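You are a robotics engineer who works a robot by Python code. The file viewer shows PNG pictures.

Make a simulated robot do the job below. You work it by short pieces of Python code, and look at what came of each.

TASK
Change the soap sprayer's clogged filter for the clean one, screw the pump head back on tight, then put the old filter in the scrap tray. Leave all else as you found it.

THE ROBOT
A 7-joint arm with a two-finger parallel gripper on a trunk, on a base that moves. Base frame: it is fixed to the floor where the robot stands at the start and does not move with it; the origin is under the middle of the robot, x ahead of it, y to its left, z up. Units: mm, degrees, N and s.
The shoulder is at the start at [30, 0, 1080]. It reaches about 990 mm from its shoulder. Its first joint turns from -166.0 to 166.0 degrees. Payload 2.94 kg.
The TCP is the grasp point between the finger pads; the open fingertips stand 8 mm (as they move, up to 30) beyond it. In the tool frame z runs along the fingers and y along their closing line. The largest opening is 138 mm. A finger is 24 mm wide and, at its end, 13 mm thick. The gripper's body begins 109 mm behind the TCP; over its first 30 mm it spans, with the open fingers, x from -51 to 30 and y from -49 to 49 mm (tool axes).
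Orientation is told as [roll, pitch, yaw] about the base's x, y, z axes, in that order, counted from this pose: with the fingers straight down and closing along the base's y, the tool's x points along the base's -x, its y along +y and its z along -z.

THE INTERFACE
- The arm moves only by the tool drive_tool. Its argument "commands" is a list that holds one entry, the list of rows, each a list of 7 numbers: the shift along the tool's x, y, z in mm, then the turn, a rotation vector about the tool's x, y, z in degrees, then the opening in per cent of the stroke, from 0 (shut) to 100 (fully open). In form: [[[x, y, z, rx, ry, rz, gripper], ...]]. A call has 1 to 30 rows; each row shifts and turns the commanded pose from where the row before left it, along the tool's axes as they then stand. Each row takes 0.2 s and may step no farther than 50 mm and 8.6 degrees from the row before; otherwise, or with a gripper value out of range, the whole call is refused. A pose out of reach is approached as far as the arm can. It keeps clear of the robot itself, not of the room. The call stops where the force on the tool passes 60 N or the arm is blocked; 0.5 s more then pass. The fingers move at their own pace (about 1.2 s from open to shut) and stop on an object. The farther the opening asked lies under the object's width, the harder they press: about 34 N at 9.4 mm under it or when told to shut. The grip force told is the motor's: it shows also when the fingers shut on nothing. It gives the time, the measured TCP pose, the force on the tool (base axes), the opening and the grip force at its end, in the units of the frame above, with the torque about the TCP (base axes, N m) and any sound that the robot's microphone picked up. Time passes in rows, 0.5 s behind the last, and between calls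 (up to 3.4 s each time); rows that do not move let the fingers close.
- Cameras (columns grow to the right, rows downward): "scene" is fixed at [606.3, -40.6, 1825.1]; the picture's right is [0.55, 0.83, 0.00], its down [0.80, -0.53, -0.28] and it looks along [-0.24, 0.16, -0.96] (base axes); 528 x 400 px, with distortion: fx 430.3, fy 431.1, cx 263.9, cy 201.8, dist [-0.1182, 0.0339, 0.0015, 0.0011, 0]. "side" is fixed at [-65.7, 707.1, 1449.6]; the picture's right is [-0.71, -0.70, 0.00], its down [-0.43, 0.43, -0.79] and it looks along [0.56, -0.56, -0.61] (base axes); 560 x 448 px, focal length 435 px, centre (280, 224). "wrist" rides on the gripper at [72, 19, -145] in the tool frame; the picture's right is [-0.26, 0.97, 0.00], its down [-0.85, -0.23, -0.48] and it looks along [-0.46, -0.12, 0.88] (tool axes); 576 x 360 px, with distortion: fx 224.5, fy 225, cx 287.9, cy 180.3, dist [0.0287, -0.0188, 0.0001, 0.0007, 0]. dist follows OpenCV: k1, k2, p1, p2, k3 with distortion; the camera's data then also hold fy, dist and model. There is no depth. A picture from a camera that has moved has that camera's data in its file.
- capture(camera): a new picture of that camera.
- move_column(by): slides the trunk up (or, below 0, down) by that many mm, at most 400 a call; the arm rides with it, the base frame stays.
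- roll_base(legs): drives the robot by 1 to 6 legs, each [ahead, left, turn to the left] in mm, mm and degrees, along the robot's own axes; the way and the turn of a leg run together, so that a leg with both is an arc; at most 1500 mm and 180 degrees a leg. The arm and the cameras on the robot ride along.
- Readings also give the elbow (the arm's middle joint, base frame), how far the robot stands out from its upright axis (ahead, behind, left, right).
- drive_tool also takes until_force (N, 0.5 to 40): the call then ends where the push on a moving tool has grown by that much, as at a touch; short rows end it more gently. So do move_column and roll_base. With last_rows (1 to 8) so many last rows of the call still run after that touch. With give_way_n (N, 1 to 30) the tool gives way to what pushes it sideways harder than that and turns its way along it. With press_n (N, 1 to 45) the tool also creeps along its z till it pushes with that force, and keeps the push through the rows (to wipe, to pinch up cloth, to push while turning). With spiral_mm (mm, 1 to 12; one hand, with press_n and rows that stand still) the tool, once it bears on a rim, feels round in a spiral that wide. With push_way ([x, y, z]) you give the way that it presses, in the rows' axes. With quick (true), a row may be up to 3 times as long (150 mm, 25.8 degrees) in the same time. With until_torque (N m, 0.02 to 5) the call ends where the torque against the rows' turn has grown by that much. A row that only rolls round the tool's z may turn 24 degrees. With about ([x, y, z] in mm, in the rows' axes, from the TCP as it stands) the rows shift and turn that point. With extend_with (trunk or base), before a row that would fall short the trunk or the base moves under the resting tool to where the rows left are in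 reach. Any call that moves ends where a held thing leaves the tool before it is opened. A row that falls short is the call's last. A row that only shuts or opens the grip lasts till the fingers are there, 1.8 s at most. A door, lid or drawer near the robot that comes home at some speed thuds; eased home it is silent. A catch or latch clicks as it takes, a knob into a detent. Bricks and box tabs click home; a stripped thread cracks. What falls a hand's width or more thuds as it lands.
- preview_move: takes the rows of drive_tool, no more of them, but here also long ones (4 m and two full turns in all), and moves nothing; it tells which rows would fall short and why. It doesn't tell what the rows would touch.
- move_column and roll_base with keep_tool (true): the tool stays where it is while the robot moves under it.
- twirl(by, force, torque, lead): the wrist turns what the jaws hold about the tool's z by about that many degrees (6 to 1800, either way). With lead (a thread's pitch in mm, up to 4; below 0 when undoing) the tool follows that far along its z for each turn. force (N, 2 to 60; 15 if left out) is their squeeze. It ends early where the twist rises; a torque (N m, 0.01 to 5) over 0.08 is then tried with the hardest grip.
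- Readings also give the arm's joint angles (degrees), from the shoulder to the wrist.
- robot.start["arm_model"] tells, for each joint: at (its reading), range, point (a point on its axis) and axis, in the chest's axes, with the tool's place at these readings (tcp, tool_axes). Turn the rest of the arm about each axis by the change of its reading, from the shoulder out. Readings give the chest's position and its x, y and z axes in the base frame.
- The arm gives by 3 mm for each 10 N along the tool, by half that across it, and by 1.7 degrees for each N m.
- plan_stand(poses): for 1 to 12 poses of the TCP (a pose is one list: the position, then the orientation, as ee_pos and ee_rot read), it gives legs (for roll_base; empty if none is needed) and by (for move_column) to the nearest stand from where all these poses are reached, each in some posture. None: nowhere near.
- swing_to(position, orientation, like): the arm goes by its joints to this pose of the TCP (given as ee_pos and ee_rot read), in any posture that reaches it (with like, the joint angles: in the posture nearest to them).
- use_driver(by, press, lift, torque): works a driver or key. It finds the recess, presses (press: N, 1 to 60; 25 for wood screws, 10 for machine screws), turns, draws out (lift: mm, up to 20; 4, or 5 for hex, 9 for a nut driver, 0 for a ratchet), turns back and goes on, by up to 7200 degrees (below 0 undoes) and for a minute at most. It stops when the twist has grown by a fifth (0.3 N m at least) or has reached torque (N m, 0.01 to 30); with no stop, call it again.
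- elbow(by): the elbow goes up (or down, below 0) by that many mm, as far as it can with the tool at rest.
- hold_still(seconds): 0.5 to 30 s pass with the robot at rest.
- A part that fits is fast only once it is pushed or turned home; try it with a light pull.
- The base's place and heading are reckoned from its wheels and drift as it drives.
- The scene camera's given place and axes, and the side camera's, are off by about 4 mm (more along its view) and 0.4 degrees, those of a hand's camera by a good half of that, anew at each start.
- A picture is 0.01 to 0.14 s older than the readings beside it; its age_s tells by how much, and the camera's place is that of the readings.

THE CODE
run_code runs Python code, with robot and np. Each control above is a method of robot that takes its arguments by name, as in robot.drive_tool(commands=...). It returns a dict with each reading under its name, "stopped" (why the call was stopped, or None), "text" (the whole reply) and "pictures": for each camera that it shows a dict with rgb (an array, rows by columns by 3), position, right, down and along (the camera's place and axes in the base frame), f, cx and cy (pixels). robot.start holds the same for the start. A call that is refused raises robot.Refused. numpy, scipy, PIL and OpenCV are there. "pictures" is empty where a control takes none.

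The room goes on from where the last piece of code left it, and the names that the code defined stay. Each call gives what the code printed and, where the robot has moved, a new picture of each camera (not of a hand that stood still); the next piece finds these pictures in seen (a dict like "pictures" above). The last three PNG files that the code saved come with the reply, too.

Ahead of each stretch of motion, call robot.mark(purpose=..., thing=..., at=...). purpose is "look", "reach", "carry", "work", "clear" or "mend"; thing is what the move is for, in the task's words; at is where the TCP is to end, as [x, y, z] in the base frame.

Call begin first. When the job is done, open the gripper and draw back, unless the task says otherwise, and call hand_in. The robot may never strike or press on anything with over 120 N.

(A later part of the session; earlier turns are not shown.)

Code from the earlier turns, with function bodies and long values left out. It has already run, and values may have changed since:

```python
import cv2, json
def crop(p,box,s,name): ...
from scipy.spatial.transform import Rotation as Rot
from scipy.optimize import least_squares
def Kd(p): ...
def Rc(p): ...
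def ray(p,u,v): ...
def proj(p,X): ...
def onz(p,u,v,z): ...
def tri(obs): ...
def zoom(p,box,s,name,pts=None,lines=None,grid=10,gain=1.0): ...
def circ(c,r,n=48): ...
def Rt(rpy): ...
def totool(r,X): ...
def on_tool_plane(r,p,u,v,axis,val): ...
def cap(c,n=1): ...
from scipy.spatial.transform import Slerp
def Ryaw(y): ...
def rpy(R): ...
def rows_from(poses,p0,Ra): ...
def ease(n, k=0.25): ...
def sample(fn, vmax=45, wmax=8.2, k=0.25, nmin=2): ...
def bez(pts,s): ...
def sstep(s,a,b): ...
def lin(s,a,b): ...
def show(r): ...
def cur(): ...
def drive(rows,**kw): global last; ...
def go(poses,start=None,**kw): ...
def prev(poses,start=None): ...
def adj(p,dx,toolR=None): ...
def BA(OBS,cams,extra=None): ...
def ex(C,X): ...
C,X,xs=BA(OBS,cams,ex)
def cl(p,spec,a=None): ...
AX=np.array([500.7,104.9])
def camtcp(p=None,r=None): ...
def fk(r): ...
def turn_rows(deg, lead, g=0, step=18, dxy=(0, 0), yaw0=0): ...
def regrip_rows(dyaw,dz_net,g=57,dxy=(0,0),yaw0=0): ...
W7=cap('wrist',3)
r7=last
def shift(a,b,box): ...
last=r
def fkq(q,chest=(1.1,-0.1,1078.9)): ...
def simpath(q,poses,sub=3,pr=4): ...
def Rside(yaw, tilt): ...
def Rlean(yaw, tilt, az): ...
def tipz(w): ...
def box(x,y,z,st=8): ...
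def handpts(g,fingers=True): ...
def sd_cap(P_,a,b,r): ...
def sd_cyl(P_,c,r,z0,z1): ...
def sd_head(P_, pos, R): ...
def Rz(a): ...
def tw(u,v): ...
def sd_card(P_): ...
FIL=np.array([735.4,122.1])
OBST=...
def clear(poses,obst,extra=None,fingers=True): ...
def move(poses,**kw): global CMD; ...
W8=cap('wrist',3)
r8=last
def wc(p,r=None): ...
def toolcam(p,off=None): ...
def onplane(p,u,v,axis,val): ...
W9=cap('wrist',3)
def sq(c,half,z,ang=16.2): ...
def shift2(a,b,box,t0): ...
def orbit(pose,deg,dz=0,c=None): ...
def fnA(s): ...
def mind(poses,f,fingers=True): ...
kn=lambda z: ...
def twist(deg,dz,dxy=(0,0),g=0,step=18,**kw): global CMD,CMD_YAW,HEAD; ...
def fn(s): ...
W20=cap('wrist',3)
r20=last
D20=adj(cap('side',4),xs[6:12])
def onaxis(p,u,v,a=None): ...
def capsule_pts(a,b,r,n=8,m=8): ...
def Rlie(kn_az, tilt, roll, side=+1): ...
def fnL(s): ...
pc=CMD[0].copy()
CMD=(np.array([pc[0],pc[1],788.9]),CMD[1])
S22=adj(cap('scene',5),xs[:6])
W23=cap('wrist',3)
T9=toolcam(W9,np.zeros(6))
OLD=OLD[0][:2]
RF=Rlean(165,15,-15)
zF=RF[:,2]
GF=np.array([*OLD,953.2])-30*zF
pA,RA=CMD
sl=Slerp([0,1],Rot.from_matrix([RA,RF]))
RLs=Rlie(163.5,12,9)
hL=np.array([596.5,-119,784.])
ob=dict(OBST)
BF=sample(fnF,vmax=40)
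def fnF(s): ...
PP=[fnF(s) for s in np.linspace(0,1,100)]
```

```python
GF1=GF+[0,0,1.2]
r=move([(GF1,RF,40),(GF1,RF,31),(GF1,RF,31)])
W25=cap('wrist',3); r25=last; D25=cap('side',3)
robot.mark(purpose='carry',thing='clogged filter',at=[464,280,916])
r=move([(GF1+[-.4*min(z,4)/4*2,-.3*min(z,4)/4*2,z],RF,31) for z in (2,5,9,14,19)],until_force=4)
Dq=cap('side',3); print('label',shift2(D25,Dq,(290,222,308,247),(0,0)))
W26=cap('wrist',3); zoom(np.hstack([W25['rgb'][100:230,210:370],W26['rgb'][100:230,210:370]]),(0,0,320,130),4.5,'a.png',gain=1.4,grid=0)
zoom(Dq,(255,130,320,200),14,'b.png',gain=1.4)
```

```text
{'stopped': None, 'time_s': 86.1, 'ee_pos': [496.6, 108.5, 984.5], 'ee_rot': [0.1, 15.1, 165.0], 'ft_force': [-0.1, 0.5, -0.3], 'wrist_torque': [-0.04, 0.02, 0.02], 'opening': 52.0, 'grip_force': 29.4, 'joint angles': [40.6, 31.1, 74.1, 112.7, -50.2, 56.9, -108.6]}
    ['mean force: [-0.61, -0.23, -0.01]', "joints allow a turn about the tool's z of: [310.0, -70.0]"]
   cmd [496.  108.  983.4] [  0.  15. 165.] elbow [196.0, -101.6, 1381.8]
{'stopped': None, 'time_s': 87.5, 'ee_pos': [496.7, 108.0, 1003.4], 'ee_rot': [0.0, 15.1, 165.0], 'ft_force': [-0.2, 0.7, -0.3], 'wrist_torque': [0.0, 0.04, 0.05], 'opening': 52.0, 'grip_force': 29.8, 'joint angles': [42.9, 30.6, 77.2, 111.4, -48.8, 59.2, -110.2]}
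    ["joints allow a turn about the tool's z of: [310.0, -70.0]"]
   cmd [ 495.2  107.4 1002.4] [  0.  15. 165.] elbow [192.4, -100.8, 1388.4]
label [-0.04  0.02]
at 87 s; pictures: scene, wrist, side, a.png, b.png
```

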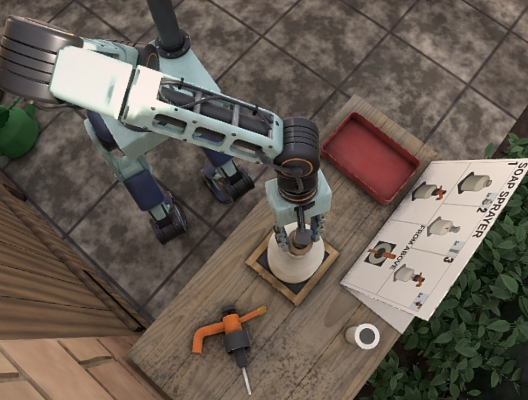

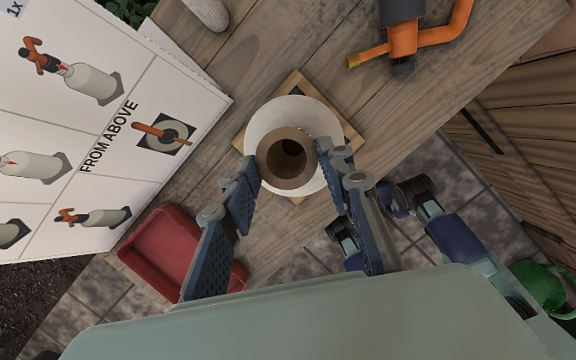

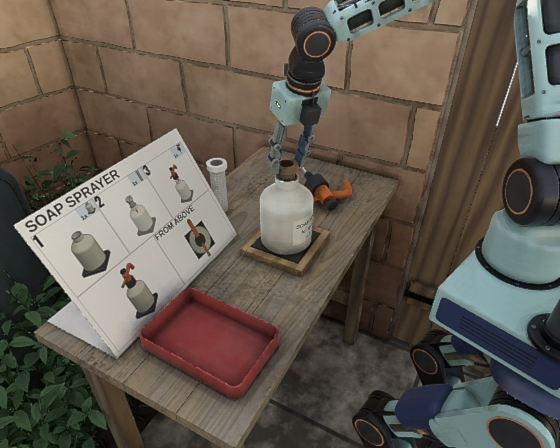

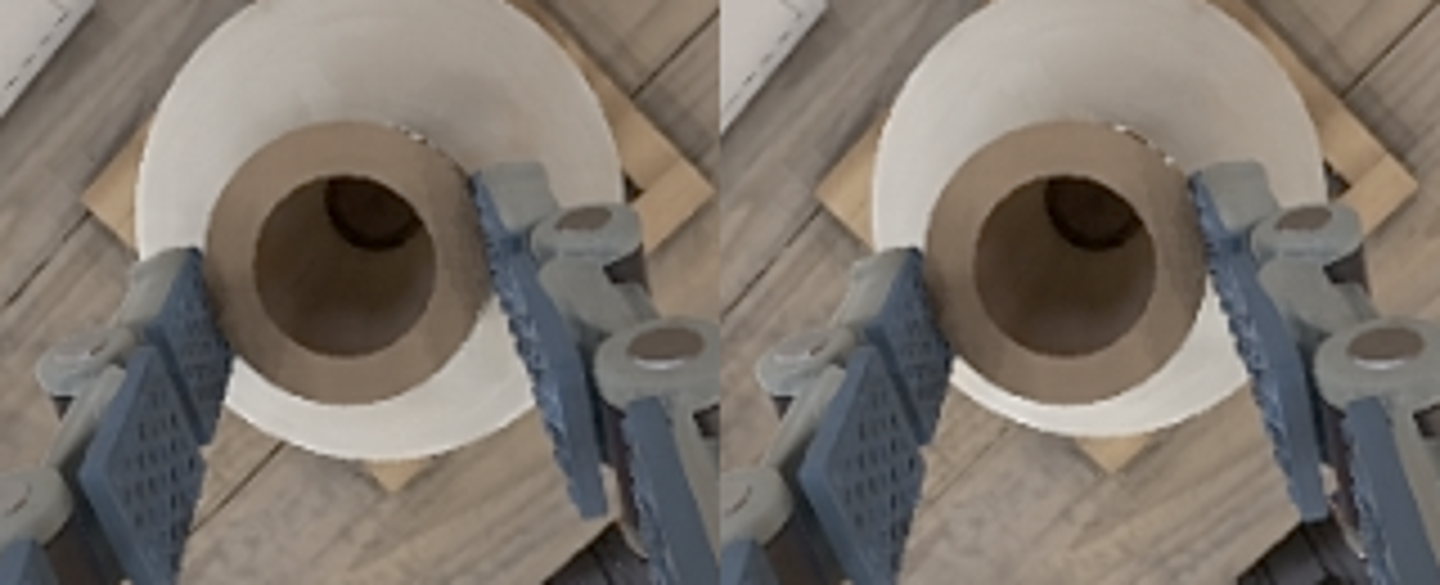

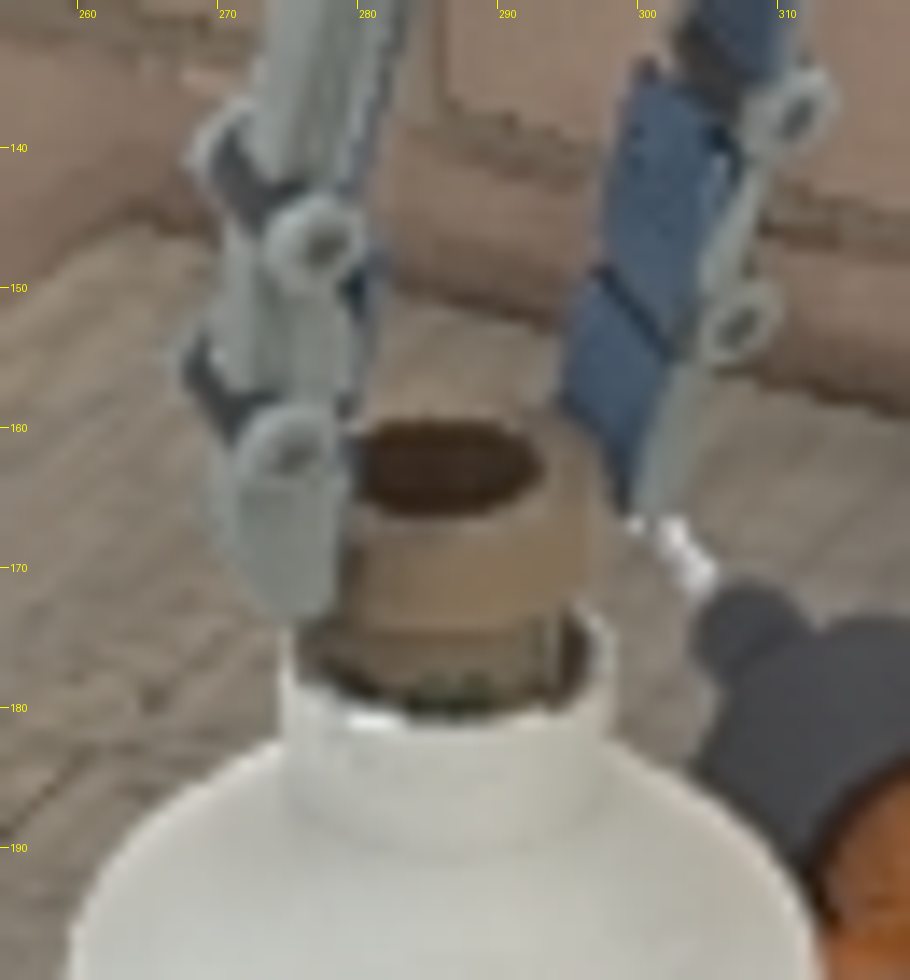

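```python
PARK=tw(20,175); print(PARK)
offF=GF1[:2]-OLD
pA=CMD[0].copy(); pUp=np.array([pA[0],pA[1],GF1[2]+150]); pB=np.array([*(PARK+offF),917.4+14])
def fnC(s):
    if s<.3: return (pA+(pUp-pA)*s/.3,RF,31)
    t=(s-.3)/.7; return (bez([pUp,pUp+[0,0,45],[pB[0],pB[1]-30,pUp[2]+50],pB+[0,0,130],pB],t),RF,31)
FPt=(np.vstack([capsule_pts((0,0,-149),(0,0,-14),19.5,12,16),capsule_pts((0,0,-14),(0,0,0),25,2,16)])+[*OLD,965]-GF1)@RF
ob=dict(OBST); ob['neck']=lambda P_:sd_cyl(P_,AX,26.5,900,951)
clear([fnC(s) for s in np.linspace(.3,1,70)],ob,extra=FPt)
BC=sample(fnC,vmax=26); print(len(BC)); pv=prev(BC,start=CMD)
if 'every row' in pv['text'] and mind([fnC(s) for s in np.linspace(.3,1,70)],ob['card'])>30:
    r=move(BC)
    W27=cap('wrist',3); r27=last; D27=adj(cap('side',5),xs[6:12]); S27=adj(cap('scene',5),xs[:6])
    zoom(D27,(190,190,290,320),8,'a.png',lines=cl(D27,[(913,25),(899,25),(764,19.5)],PARK),gain=1.4)
    zoom(W27,(210,100,370,230),7,'b.png',gain=1.4)
    print('in hand',shift2(W25,W27,(270,135,305,180),(0,0)))
```

```text
[471.08243016 278.53121711]
clear {'bottle': (41.0, 0), 'neck': (15.0, 0), 'card': (84.0, 69), 'clean': (200.4, 0), 'table': (14.0, 69), 'wall': (377.1, 0)}
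23
every row is in reach
{'stopped': None, 'time_s': 92.3, 'ee_pos': [463.6, 279.2, 931.7], 'ee_rot': [0.1, 15.1, 165.0], 'ft_force': [-0.2, 0.0, -0.2], 'wrist_torque': [0.0, 0.02, -0.01], 'opening': 52.0, 'grip_force': 29.3, 'joint angles': [6.0, 39.9, 61.6, 105.1, -57.8, 60.8, -84.8]}
    ["joints allow a turn about the tool's z of: [350.0, -90.0]"]
   cmd [463.6 280.5 931.4] [  0.  15. 165.] elbow [275.3, 3.8, 1343.9]
in hand [ 0.01 -0.03]
at 92 s; pictures: scene, wrist, side, a.png, b.png
```

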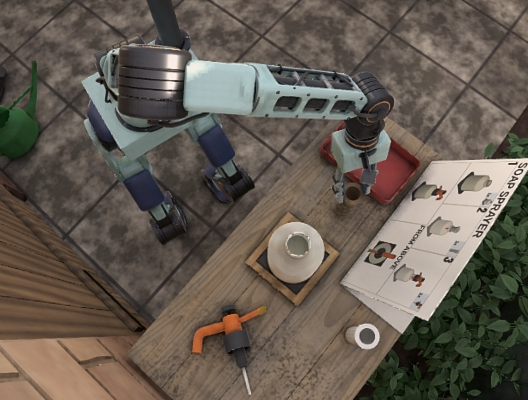

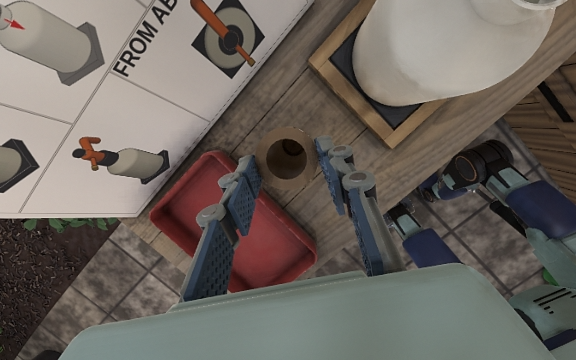

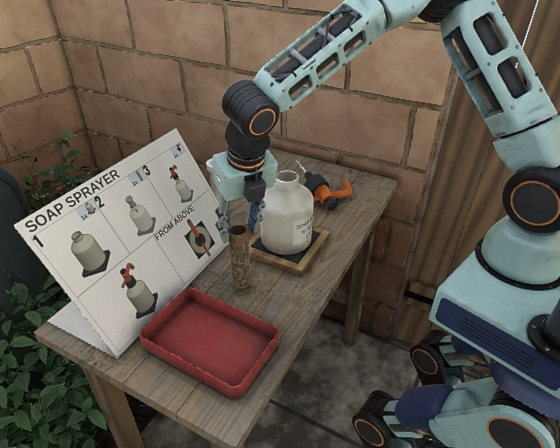

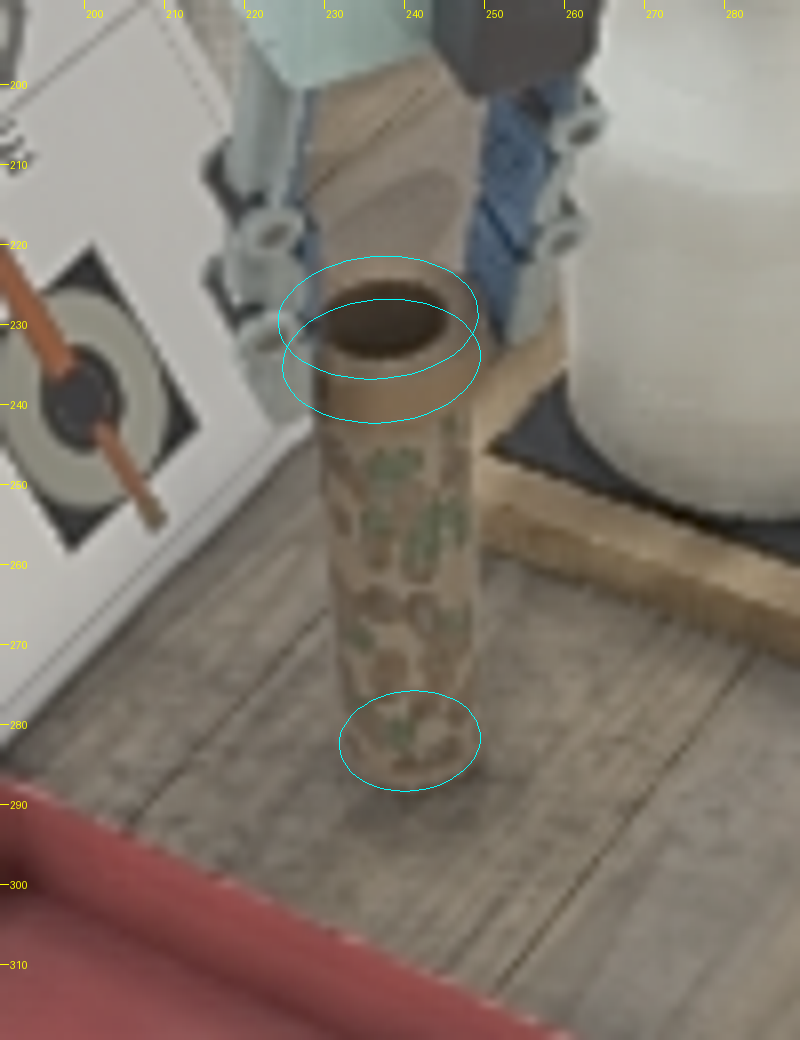

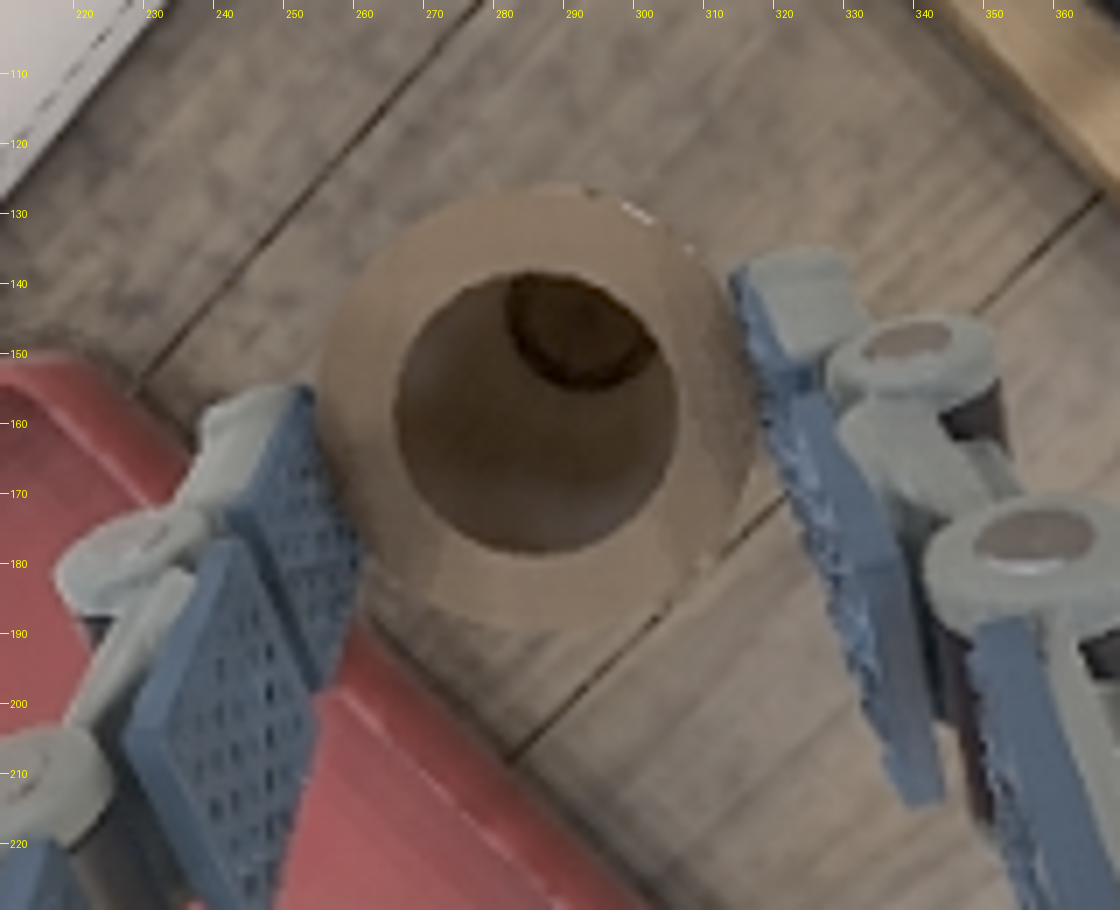

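```python
pc=CMD[0].copy(); z0=last['ee_pos'][2]
r=move([(pc+[0,0,-z],RF,31) for z in (4,8,11,13,15,17,19,21)],until_force=2)
dz=last['ee_pos'][2]-z0; print(dz)
CMD=(pc+[0,0,dz-0.3],RF) if r['stopped'] else CMD
W28=cap('wrist',2); print('in hand',shift2(W25,W28,(270,135,305,180),(0,0)))
GC=np.array([*(FIL+offF),CMD[0][2]+.3]); pA=CMD[0].copy()
def fnG(s): return (bez([pA,pA+[0,0,90],pA+[60,-40,130],GC+[-70,0,130],GC+[0,0,80],GC],s),RF,50)
ob=dict(OBST); ob['neck']=lambda P_:sd_cyl(P_,AX,26.5,900,951); ob['old']=lambda P_:sd_cyl(P_,PARK,25,750,899)
clear([fnG(s) for s in np.linspace(0,1,80)],ob)
BG=sample(fnG,vmax=36); print(len(BG)); simpath(last['joint angles'],BG,pr=3); pv=prev(BG+[(GC+[0,0,60],RF,50),(GC+[-60,0,160],RF,50)],start=CMD)
```

```text
{'stopped': "stopped in row 6: the force on the tool changed by as much as was asked; the commanded pose now lies on the row's line, as far along as the tool got", 'time_s': 94.1, 'ee_pos': [465.3, 279.5, 918.7], 'ee_rot': [0.0, 15.1, 165.0], 'ft_force': [0.4, -0.4, 0.1], 'wrist_torque': [0.03, -0.02, 0.01], 'opening': 52.0, 'grip_force': 30.3, 'joint angles': [5.2, 41.0, 60.3, 105.5, -59.2, 59.5, -83.8]}
    ["joints allow a turn about the tool's z of: [350.0, -90.0]", "stopped in row 6: the force on the tool changed by as much as was asked; the commanded pose now lies on the row's line, as far along as the tool got"]
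   cmd [463.6 280.5 931.4] [  0.  15. 165.] elbow [282.6, 7.3, 1339.0]
-13.0
in hand [-0.02 -0.03]
clear {'bottle': (62.4, 0), 'neck': (65.3, 31), 'card': (8.4, 79), 'clean': (9.8, 78), 'table': (139.7, 0), 'wall': (328.2, 79), 'old': (9.8, 1)}
15
0 [464. 280. 928.] [  6.  40.  61. 105. -58.  60. -84.] elbow [ 277.    6. 1344.] wrist [ 396.  299. 1191.]
3 [495. 258. 996.] [ 11.  36.  65.  98. -51.  66. -96.] elbow [ 257.  -14. 1361.] wrist [ 427.  276. 1259.]
6 [ 575.  201. 1026.] [  16.   40.   63.   86.  -51.   71. -110.] elbow [ 273.  -37. 1345.] wrist [ 507.  220. 1288.]
9 [ 662.  149. 1012.] [  14.   49.   59.   71.  -54.   73. -122.] elbow [ 313.  -42. 1302.] wrist [ 594.  167. 1274.]
12 [724. 125. 947.] [  10.   60.   54.   58.  -57.   71. -128.] elbow [ 352.  -31. 1243.] wrist [ 656.  143. 1209.]
14 [728. 124. 918.] [  10.   62.   53.   59.  -58.   68. -128.] elbow [ 358.  -31. 1231.] wrist [ 660.  142. 1181.]
every row is in reach
at 94 s; pictures: scene, wrist, side
```

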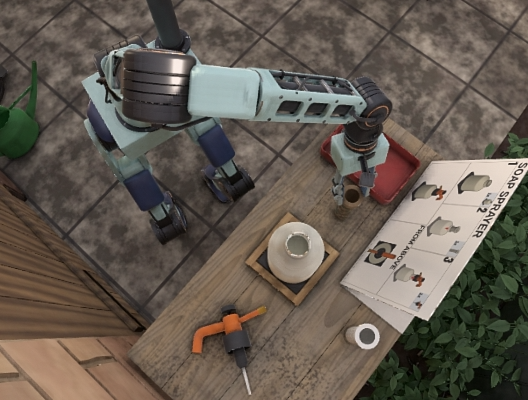

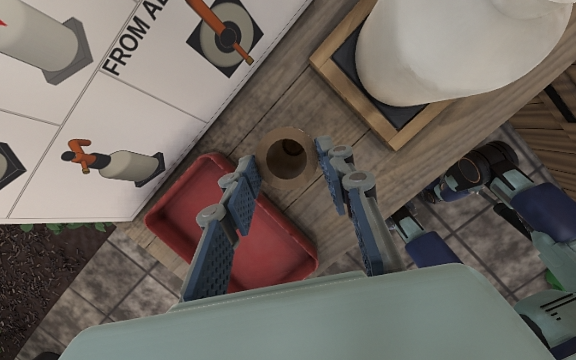

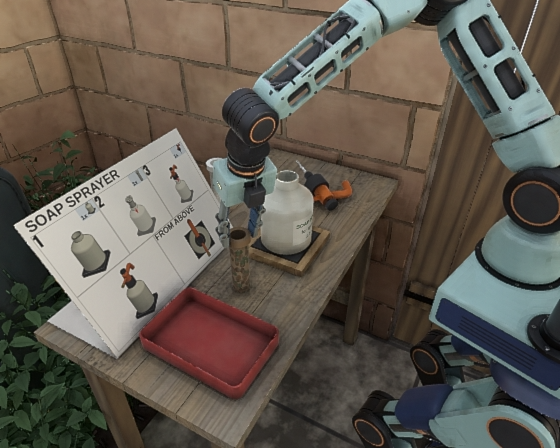

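```python
for yw in (125,135,145,155,165,180,195):
  for ln in (15,):
    R=Rlean(yw,ln,yw-180); p=np.array([*FIL,888.8])-30*R[:,2]
    print(yw,ln,round(mind([(p+[0,0,z],R,48) for z in (0,20,40,60,80)],sd_card),1),'wrist dist',np.linalg.norm(p-272*R[:,2]-[31,0,1079]).round(),np.linalg.norm(p+[0,0,50]-272*R[:,2]-[31,0,1079]).round())
for nm,p_,r_ in(('W7',W7,r7),('W8',W8,r8)): print(nm,proj(wc(p_,r_),[*FIL,898.6]))
print(tri([(C['S'],366.8,335.6),(C['D'],216.2,162.2),(wc(W7,r7),254,288.5),(wc(W8,r8),8,132.5)]))
```

```text
125 15 16.7 wrist dist 693.0 702.0
135 15 10.1 wrist dist 681.0 690.0
145 15 5.7 wrist dist 670.0 679.0
155 15 5.5 wrist dist 660.0 670.0
165 15 9.5 wrist dist 653.0 662.0
180 15 14.7 wrist dist 646.0 656.0
195 15 19.1 wrist dist 645.0 655.0
W7 [[252.07244837 289.12523365]]
W8 [[  5.33954482 131.04531913]]
(array([734.5, 123.2, 899.1]), [1.5, 0.5, 1.8, 0.8])
at 94 s; pictures: none, as the robot has not moved
```

```python
FIL=np.array([735.0,122.6])
RC=Rlean(195,15,15); GC=np.array([*FIL,CMD[0][2]+.3-30*np.cos(np.radians(15))])-30*RC[:,2]; print(GC)
GCp=GC+[0,0,22]
def fnG(s):
    y=165+30*sstep(s,.15,.8)
    return (bez([pA,pA+[0,0,90],pA+[55,-50,125],GC+[-75,-22,120],GC+[-5,-2,70],GCp],s),Rlean(y,15,y-180),50-1*s)
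PP=[fnG(s) for s in np.linspace(0,1,80)]; clear(PP,ob)
BG=sample(fnG,vmax=36); print(len(BG)); pv=prev(BG+[(GC,RC,49),(GC+[0,0,60],RC,50),(GC+[-60,0,180],RC,50)],start=CMD)
if 'every row' in pv['text'] and mind(PP,sd_card)>15:
    robot.mark(purpose='clear',thing='clogged filter',at=pA.round().tolist())
    r=move([(pA,RF,50)])
    W29=cap('wrist',2); print('filter after release',shift2(W28,W29,(270,135,305,180),(0,0)))
    robot.mark(purpose='reach',thing='clean filter',at=GC.round().tolist())
    r=move(BG)
    W30=cap('wrist',3); r30=last
    T30=toolcam(W30,np.zeros(6))
    L=[proj(T30,(circ([*FIL,z],rr)-last['ee_pos'])@Rt(last['ee_rot'])).tolist() for z,rr in((899,25),(899,16))]
    zoom(W30,(210,90,370,220),7,'b.png',lines=L,gain=1.2)
```

```text
[727.5        120.59038106 918.4       ]
clear {'bottle': (62.4, 0), 'neck': (56.1, 30), 'card': (18.1, 79), 'clean': (17.1, 79), 'table': (139.7, 0), 'wall': (329.1, 77), 'old': (9.7, 1)}
14
every row is in reach
{'stopped': None, 'time_s': 94.6, 'ee_pos': [465.3, 279.5, 918.7], 'ee_rot': [0.0, 15.1, 165.0], 'ft_force': [0.0, -0.2, -0.3], 'wrist_torque': [-0.03, -0.01, 0.0], 'opening': 69.1, 'grip_force': 0.3, 'joint angles': [5.2, 41.0, 60.3, 105.6, -59.2, 59.5, -83.8]}
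    ['mean force: [0.27, -0.3, -0.07]', "joints allow a turn about the tool's z of: [350.0, -90.0]"]
   cmd [463.6 280.5 918.1] [  0.  15. 165.] elbow [282.6, 7.3, 1339.0]
filter after release [ 0.22 -0.38]
{'stopped': None, 'time_s': 98.0, 'ee_pos': [729.2, 119.6, 940.6], 'ee_rot': [0.1, 15.0, -164.8], 'ft_force': [-0.3, 0.6, 0.3], 'wrist_torque': [0.0, 0.0, 0.0], 'opening': 67.2, 'grip_force': 0.1, 'joint angles': [17.3, 63.9, 63.8, 59.3, -59.3, 69.1, -160.2]}
    ["joints allow a turn about the tool's z of: [360.0, -10.0]"]
   cmd [727.5 120.6 940.4] [   0.   15. -165.] elbow [354.6, -69.5, 1226.2]
at 98 s; pictures: scene, wrist, side, b.png
```

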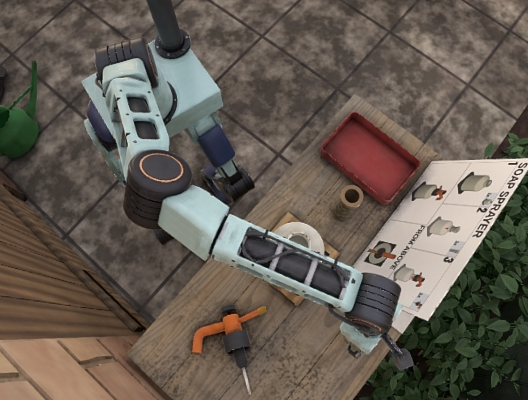

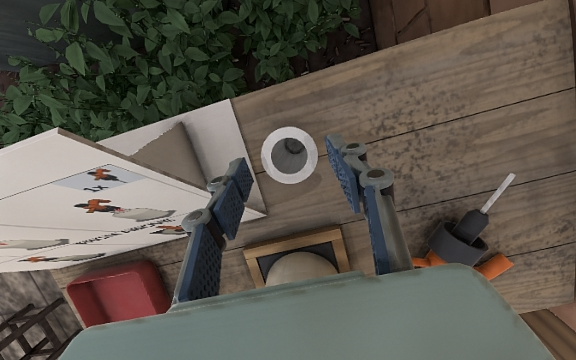

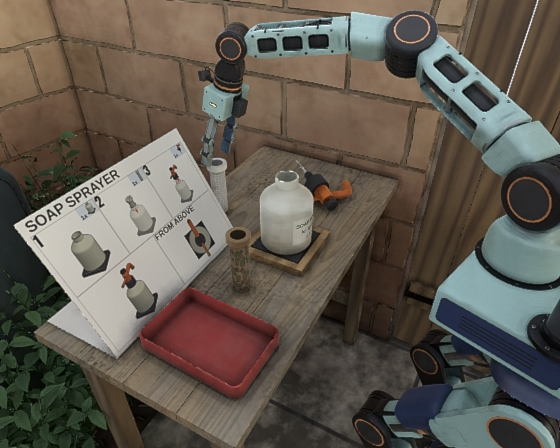

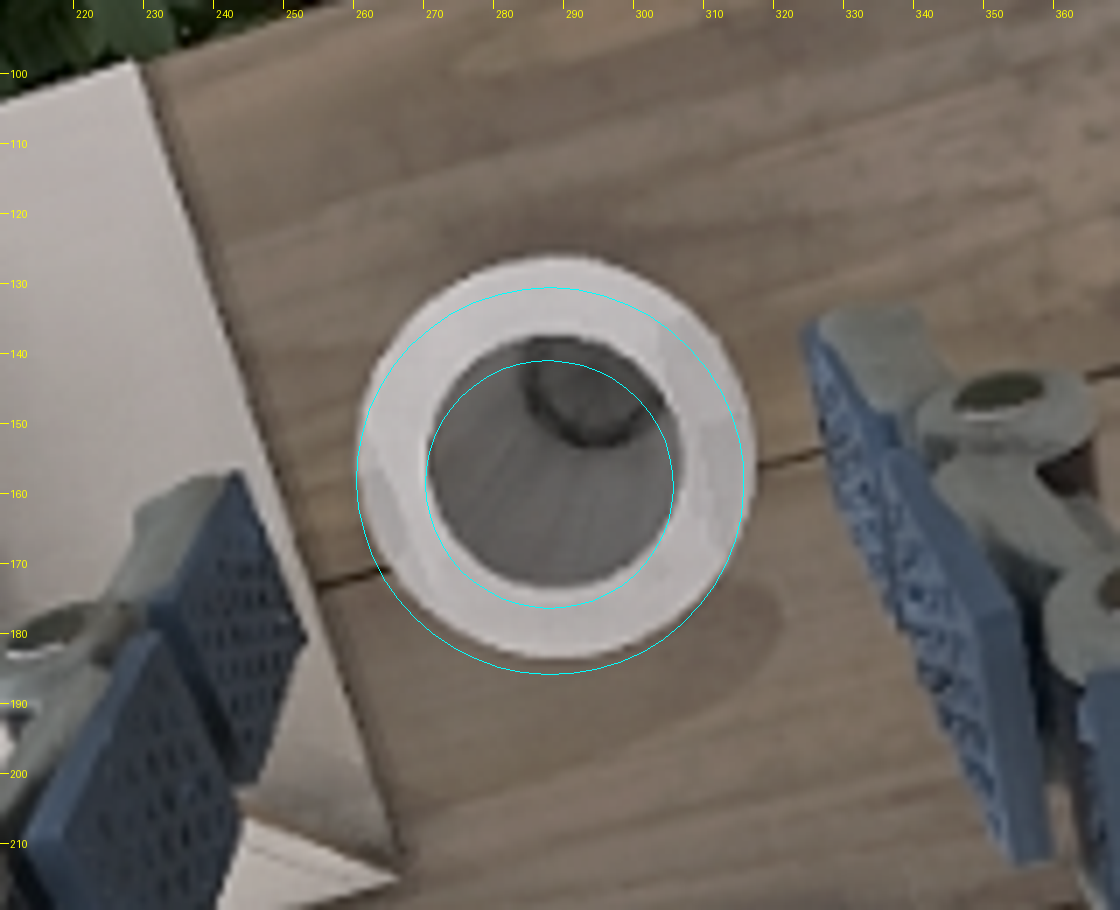

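```python
def ringc(p,c0,r0,dark_inside=True,span=4):
    from scipy.ndimage import map_coordinates,gaussian_filter
    g=gaussian_filter(cv2.cvtColor(p['rgb'],cv2.COLOR_RGB2GRAY).astype(float),.6); pts=[]
    for a in np.linspace(0,2*np.pi,60,endpoint=False):
        rr=np.arange(r0-span,r0+span,.1); v=map_coordinates(g,[c0[1]+rr*np.sin(a),c0[0]+rr*np.cos(a)],order=3); d=np.gradient(v)*(1 if dark_inside else -1)
        k=np.argmax(d); pts.append((c0[0]+rr[k]*np.cos(a),c0[1]+rr[k]*np.sin(a)))
    return np.array(pts)
def circle3d(cam,pts,normal,R):
    # centre of a circle of known radius and normal from its image points
    n=np.array(normal,float); rays=np.array([ray(cam,*q)[1] for q in pts]); o=np.array(cam['position'],float)
    def f(c):
        t=((c-o)@n)/(rays@n); return np.linalg.norm(o+rays*t[:,None]-c,axis=1)-R
    m=rays.mean(0); m/=np.linalg.norm(m); d=R/np.mean(np.linalg.norm(np.cross(rays,m),axis=1))
    s=least_squares(f,o+m*d,loss='soft_l1',f_scale=.3); return s.x.round(2),np.abs(s.fun).mean().round(2)
up=RF.T@[0,0,1]
c25=circle3d(toolcam(W25,np.zeros(6)),ringc(W25,(286.4,158.3),20),up,16); c30=circle3d(T30,ringc(W30,(289,155.3),18),up,16)
print(c25,c30)
d=RC@(c30[0]-c25[0]); print('needed shift',d.round(1))
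GC1=CMD[0]+[d[0],d[1],-22]
pa=CMD[0].copy()
r=move(sample(lambda s:(pa+(GC1-pa)*[min(1,1.6*s),min(1,1.6*s),s],RC,49-2*s),vmax=9)+[(GC1,RC,39),(GC1,RC,31),(GC1,RC,31)])
W31=cap('wrist',3); r31=last
c31=circle3d(toolcam(W31,np.zeros(6)),ringc(W31,(286.4,158.3),20),up,16); print(c31)
zoom(W31,(210,100,370,230),7,'b.png',gain=1.2)
```

```text
(array([ 5.66, -0.29, 17.62]), np.float64(0.07)) (array([-0.29,  0.43, 38.11]), np.float64(0.08))
needed shift [ -0.2  -0.8 -21.3]
{'stopped': None, 'time_s': 100.1, 'ee_pos': [728.9, 117.8, 920.8], 'ee_rot': [0.1, 15.0, -164.8], 'ft_force': [0.3, 0.4, 0.6], 'wrist_torque': [-0.03, 0.01, -0.01], 'opening': 51.4, 'grip_force': 26.7, 'joint angles': [18.0, 65.6, 64.0, 60.7, -61.2, 67.5, -159.2]}
    ['mean force: [0.24, -0.05, 0.12]', "joints allow a turn about the tool's z of: [360.0, -10.0]"]
   cmd [727.3 119.8 918.4] [   0.   15. -165.] elbow [357.2, -73.5, 1215.0]
(array([ 5.14, -0.25, 18.22]), np.float64(0.07))
at 100 s; pictures: scene, wrist, side, b.png
```

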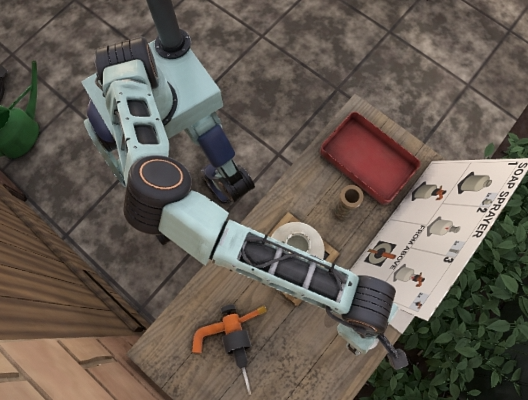

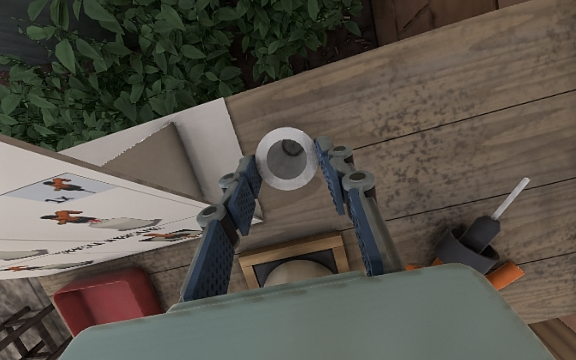

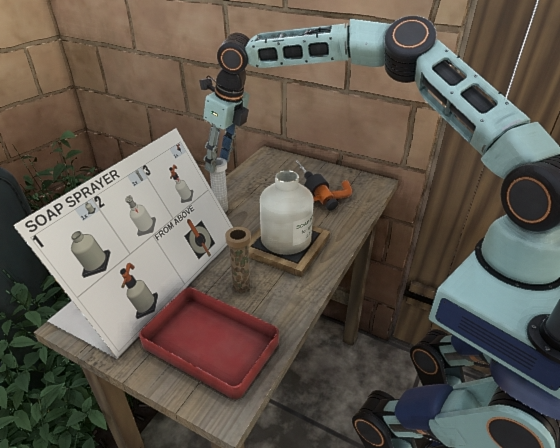

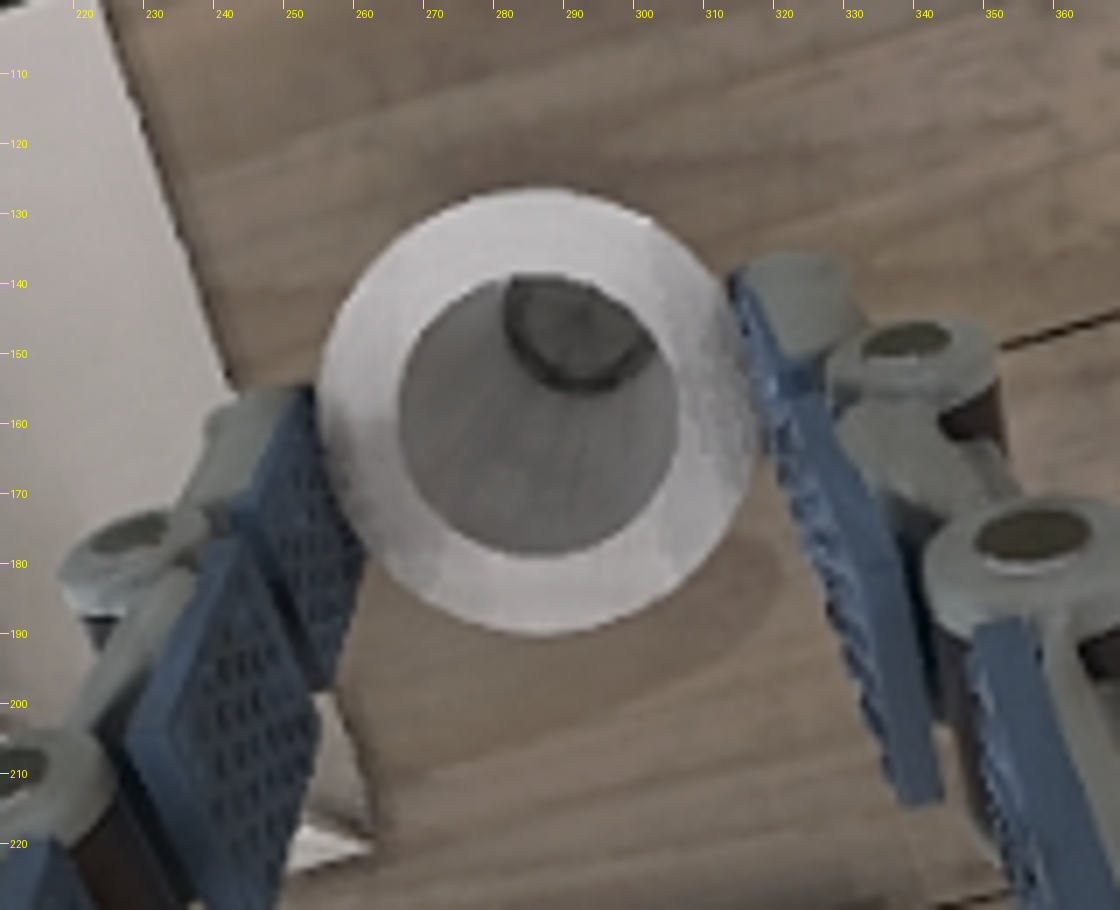

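```python
zoom(S27,(275,220,325,270),16,'c.png',lines=cl(S27,[(951,26.5),(951,23.5)],AX),gain=1.0)
NK=AX+[0.3,-0.2]
pIn=np.array([*(NK+offF),983.4]); pA=CMD[0].copy(); pB=pIn+[0,0,148]
def fnH(s):
    y=195-30*sstep(s,.3,.9)
    return (bez([pA,pA+[-8,-8,80],pA+[-70,-25,230],pB+[40,0,45],pB],s),Rlean(y,15,y-180),31)
ob=dict(OBST); ob.pop('clean'); ob['neck']=lambda P_:sd_cyl(P_,AX,26.5,900,951); ob['old']=lambda P_:sd_cyl(P_,PARK,25,750,899)
PP=[fnH(s) for s in np.linspace(0,1,80)]; clear(PP,ob,extra=FPt)
BH=sample(fnH,vmax=32); print(len(BH)); pv=prev(BH,start=CMD)
dmin=min(min(ob[k](FPt@R.T+p).min() for k in('neck','bottle')) for p,R,g in PP); print(dmin)
if 'every row' in pv['text'] and mind(PP,sd_card)>15 and dmin>10:
    robot.mark(purpose='carry',thing='clean filter',at=pIn.round().tolist())
    r=move(BH)
    W32=cap('wrist',3); r32=last; D32=adj(cap('side',5),xs[6:12]); S32=adj(cap('scene',5),xs[:6])
    print('in hand',shift2(W31,W32,(270,135,305,180),(0,0)))
    zoom(D32,(255,90,320,195),11,'a.png',lines=cl(D32,[(951,26.5),(964,19.5),(1113,25)],NK),gain=1.0)
    zoom(W32,(230,100,350,210),8,'b.png',gain=1.0)
```

```text
clear {'bottle': (39.0, 79), 'neck': (13.0, 79), 'card': (29.5, 0), 'table': (1.0, 0), 'wall': (338.9, 13), 'old': (147.3, 79)}
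15
every row is in reach
13.022225211327964
{'stopped': None, 'time_s': 103.5, 'ee_pos': [493.9, 106.8, 1132.8], 'ee_rot': [0.1, 15.0, 165.2], 'ft_force': [0.0, 0.0, 0.0], 'wrist_torque': [0.01, 0.03, 0.01], 'opening': 50.2, 'grip_force': 20.6, 'joint angles': [50.3, 22.4, 86.3, 96.9, -35.1, 73.7, -123.6]}
    ["joints allow a turn about the tool's z of: [310.0, -70.0]"]
   cmd [ 493.5  106.7 1131.4] [  0.  15. 165.] elbow [140.2, -86.8, 1413.8]
in hand [0.25 0.21]
at 104 s; pictures: scene, wrist, side, c.png, a.png, b.png
```

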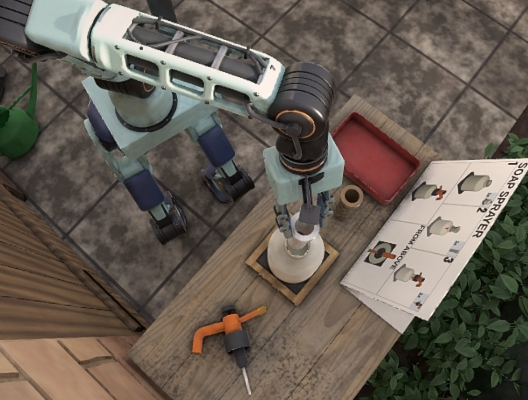

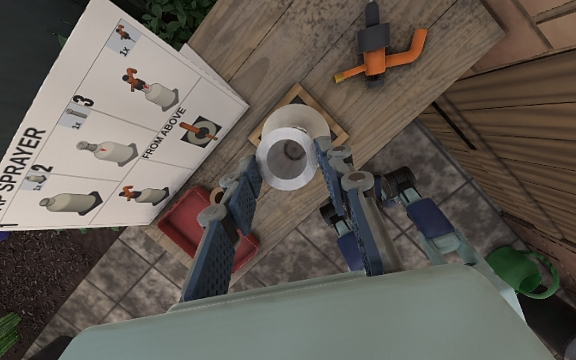

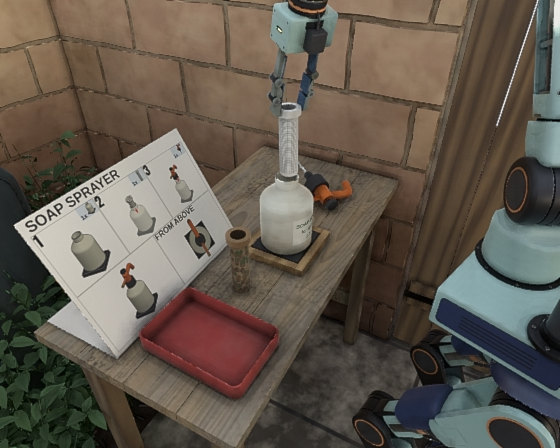

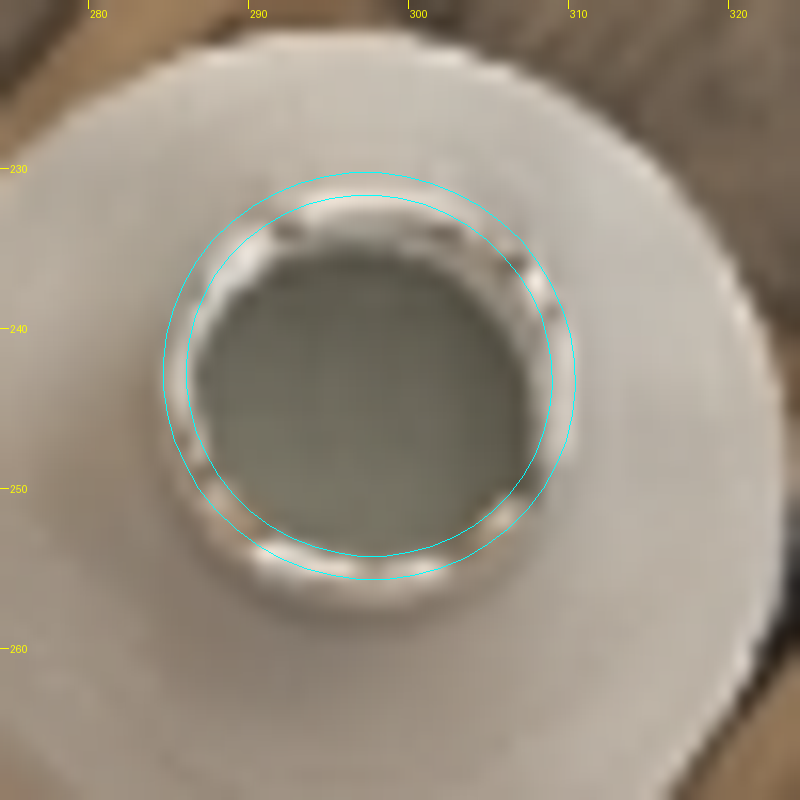

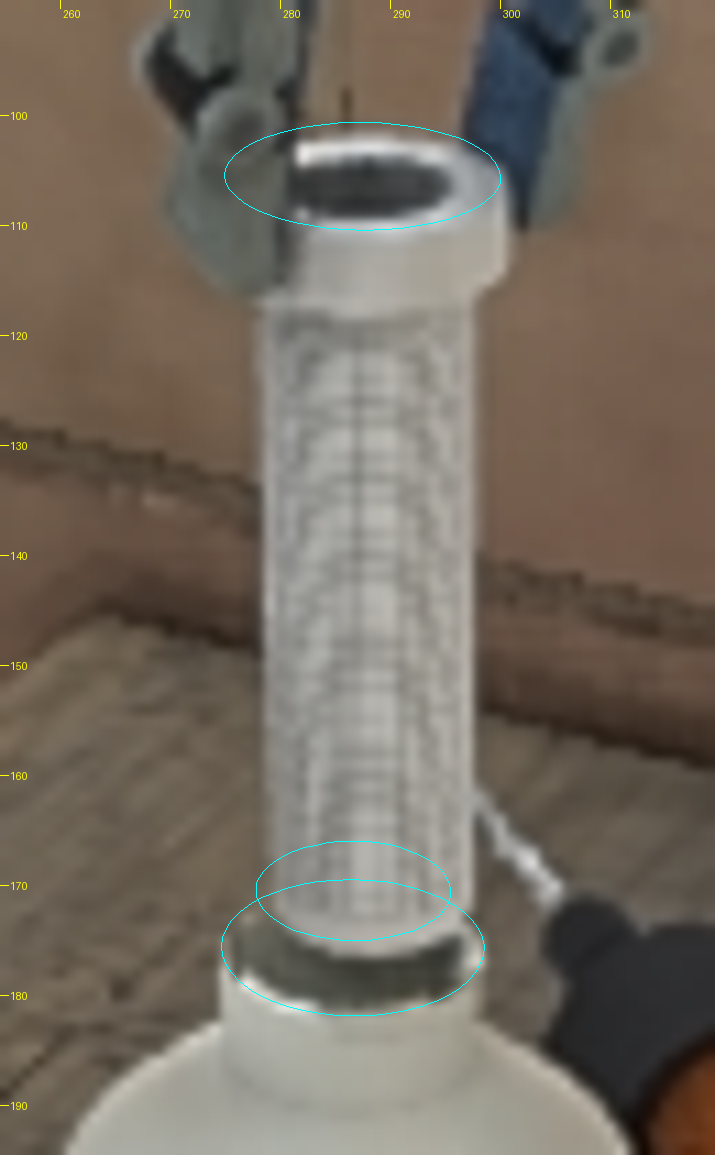

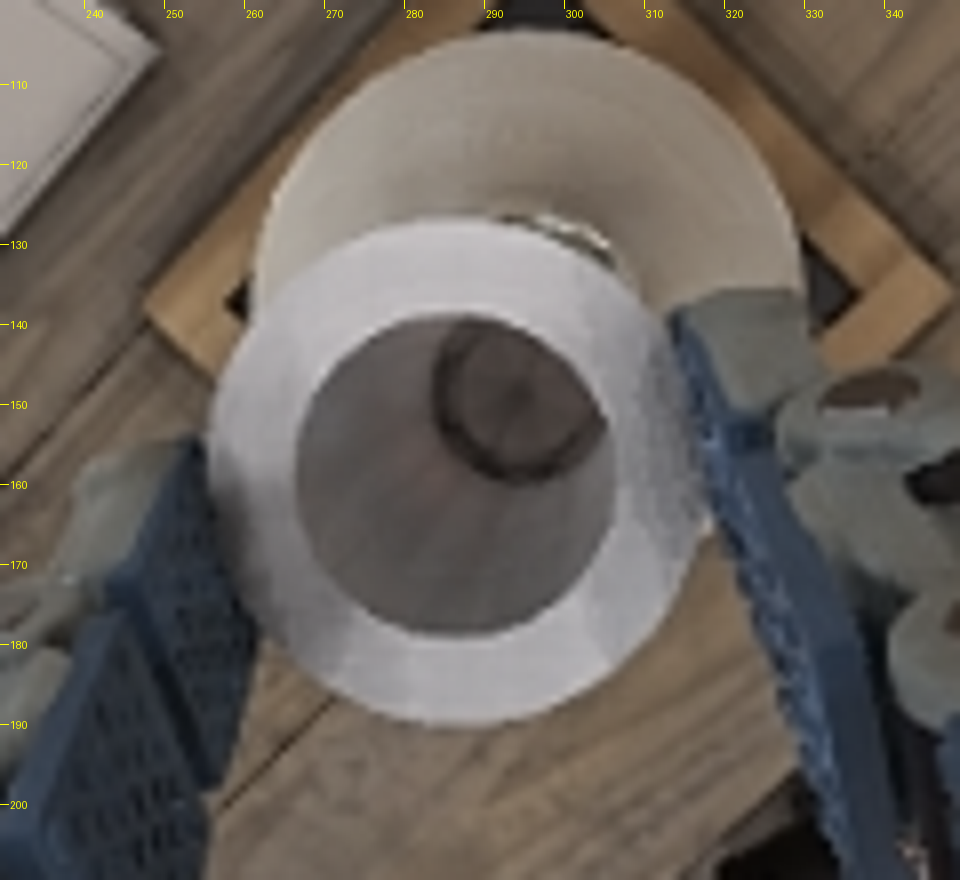

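```python
def darkring(p,c0,r0,a0,a1,span=3.5):
    from scipy.ndimage import map_coordinates,gaussian_filter
    g=gaussian_filter(cv2.cvtColor(p['rgb'],cv2.COLOR_RGB2GRAY).astype(float),.6); pts=[]
    for a in np.radians(np.linspace(a0,a1,25)):
        rr=np.arange(r0-span,r0+span,.05); v=map_coordinates(g,[c0[1]+rr*np.sin(a),c0[0]+rr*np.cos(a)],order=3)
        k=np.argmin(v); pts.append((c0[0]+rr[k]*np.cos(a),c0[1]+rr[k]*np.sin(a)))
    pts=np.array(pts); s=least_squares(lambda c:np.linalg.norm(pts-c,axis=1)-10.3,c0,loss='soft_l1',f_scale=.3); return s.x
def filt_axis(p,c0):
    T=toolcam(p,np.zeros(6)); top=circle3d(T,ringc(p,(286.4,158.5),20),up,16)[0]
    b=darkring(p,c0,10.3,40,190); o,d=ray(T,*b)
    t=least_squares(lambda t:np.linalg.norm(o+d*t[0]-top)-143,[320.]).x[0]; bot=o+d*t
    return top,bot,b
t31,b31,q31=filt_axis(W31,(292.5,144.8)); t32,b32,q32=filt_axis(W32,(294.3,148.7)); print(t31,b31.round(1),q31,t32,b32.round(1),q32)
print('world: top moved',(RF@(t32-t31)).round(1),'foot moved',(RF@(b32-b31)).round(1))
print('neck',tri([(S27,297.5,243.5),(D32,286.4,175.6)]), 'side: foot',onaxis(D32,288.0,171.5,NK))
```

```text
[ 5.18 -0.25 18.16] [-31.4  -1.3 156.4] [292.92575702 144.02086292] [ 5.01 -0.21 18.37] [-3.740e+01 -1.000e-01  1.549e+02] [294.83666933 148.0693252 ]
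world: top moved [-0.1 -0.  -0.2] foot moved [-6.2  0.4 -0.1]
neck (array([501.7, 104.3, 950.3]), [0.2, 0.2]) side: foot [498.8 102.6 961.3]
at 104 s; pictures: none, as the robot has not moved
```

```python
a0=(b32-t32)/143; a1=(b31-t31)/143; w=np.cross(RF@a0,RF@a1); Q=Rot.from_rotvec(w).as_matrix(); print(np.degrees(w).round(2))
ftop=np.array([4.0-3,0,18.3])   # rim centre in the tool frame
RI=Q@RF; c=CMD[0]+RF@ftop+[0.3,-0.5,0]; pI=c-RI@ftop
r=move([(pI+[0,0,-2],RI,30),(pI+[0,0,-5],RI,30)]+[(pI+[0,0,-z],RI,30) for z in (9,14,19,24,29)],until_force=2.5)
D33=adj(cap('side',4),xs[6:12]); W33=cap('wrist',2)
zoom(D33,(255,100,320,195),11,'a.png',lines=cl(D33,[(951,26.5)],np.array([501.7,104.3])))
print(filt_axis(W33,(294.3,148.7)))
```

```text
[-0.17 -2.46 -0.02]
{'stopped': None, 'time_s': 105.3, 'ee_pos': [493.7, 106.1, 1102.9], 'ee_rot': [-0.5, 17.4, 165.0], 'ft_force': [-0.6, -0.1, -0.6], 'wrist_torque': [0.0, 0.02, 0.0], 'opening': 50.2, 'grip_force': 26.6, 'joint angles': [52.7, 21.2, 86.7, 103.4, -36.9, 66.2, -120.9]}
    ["joints allow a turn about the tool's z of: [310.0, -70.0]"]
   cmd [ 493.1  106.3 1102.1] [ -0.5  17.4 164.8] elbow [134.3, -84.4, 1414.8]
(array([ 5.05, -0.25, 18.33]), array([-3.73529117e+01, -7.15788585e-02,  1.54898522e+02]), array([294.84863883, 148.06093645]))
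at 105 s; pictures: scene, wrist, side, a.png
```

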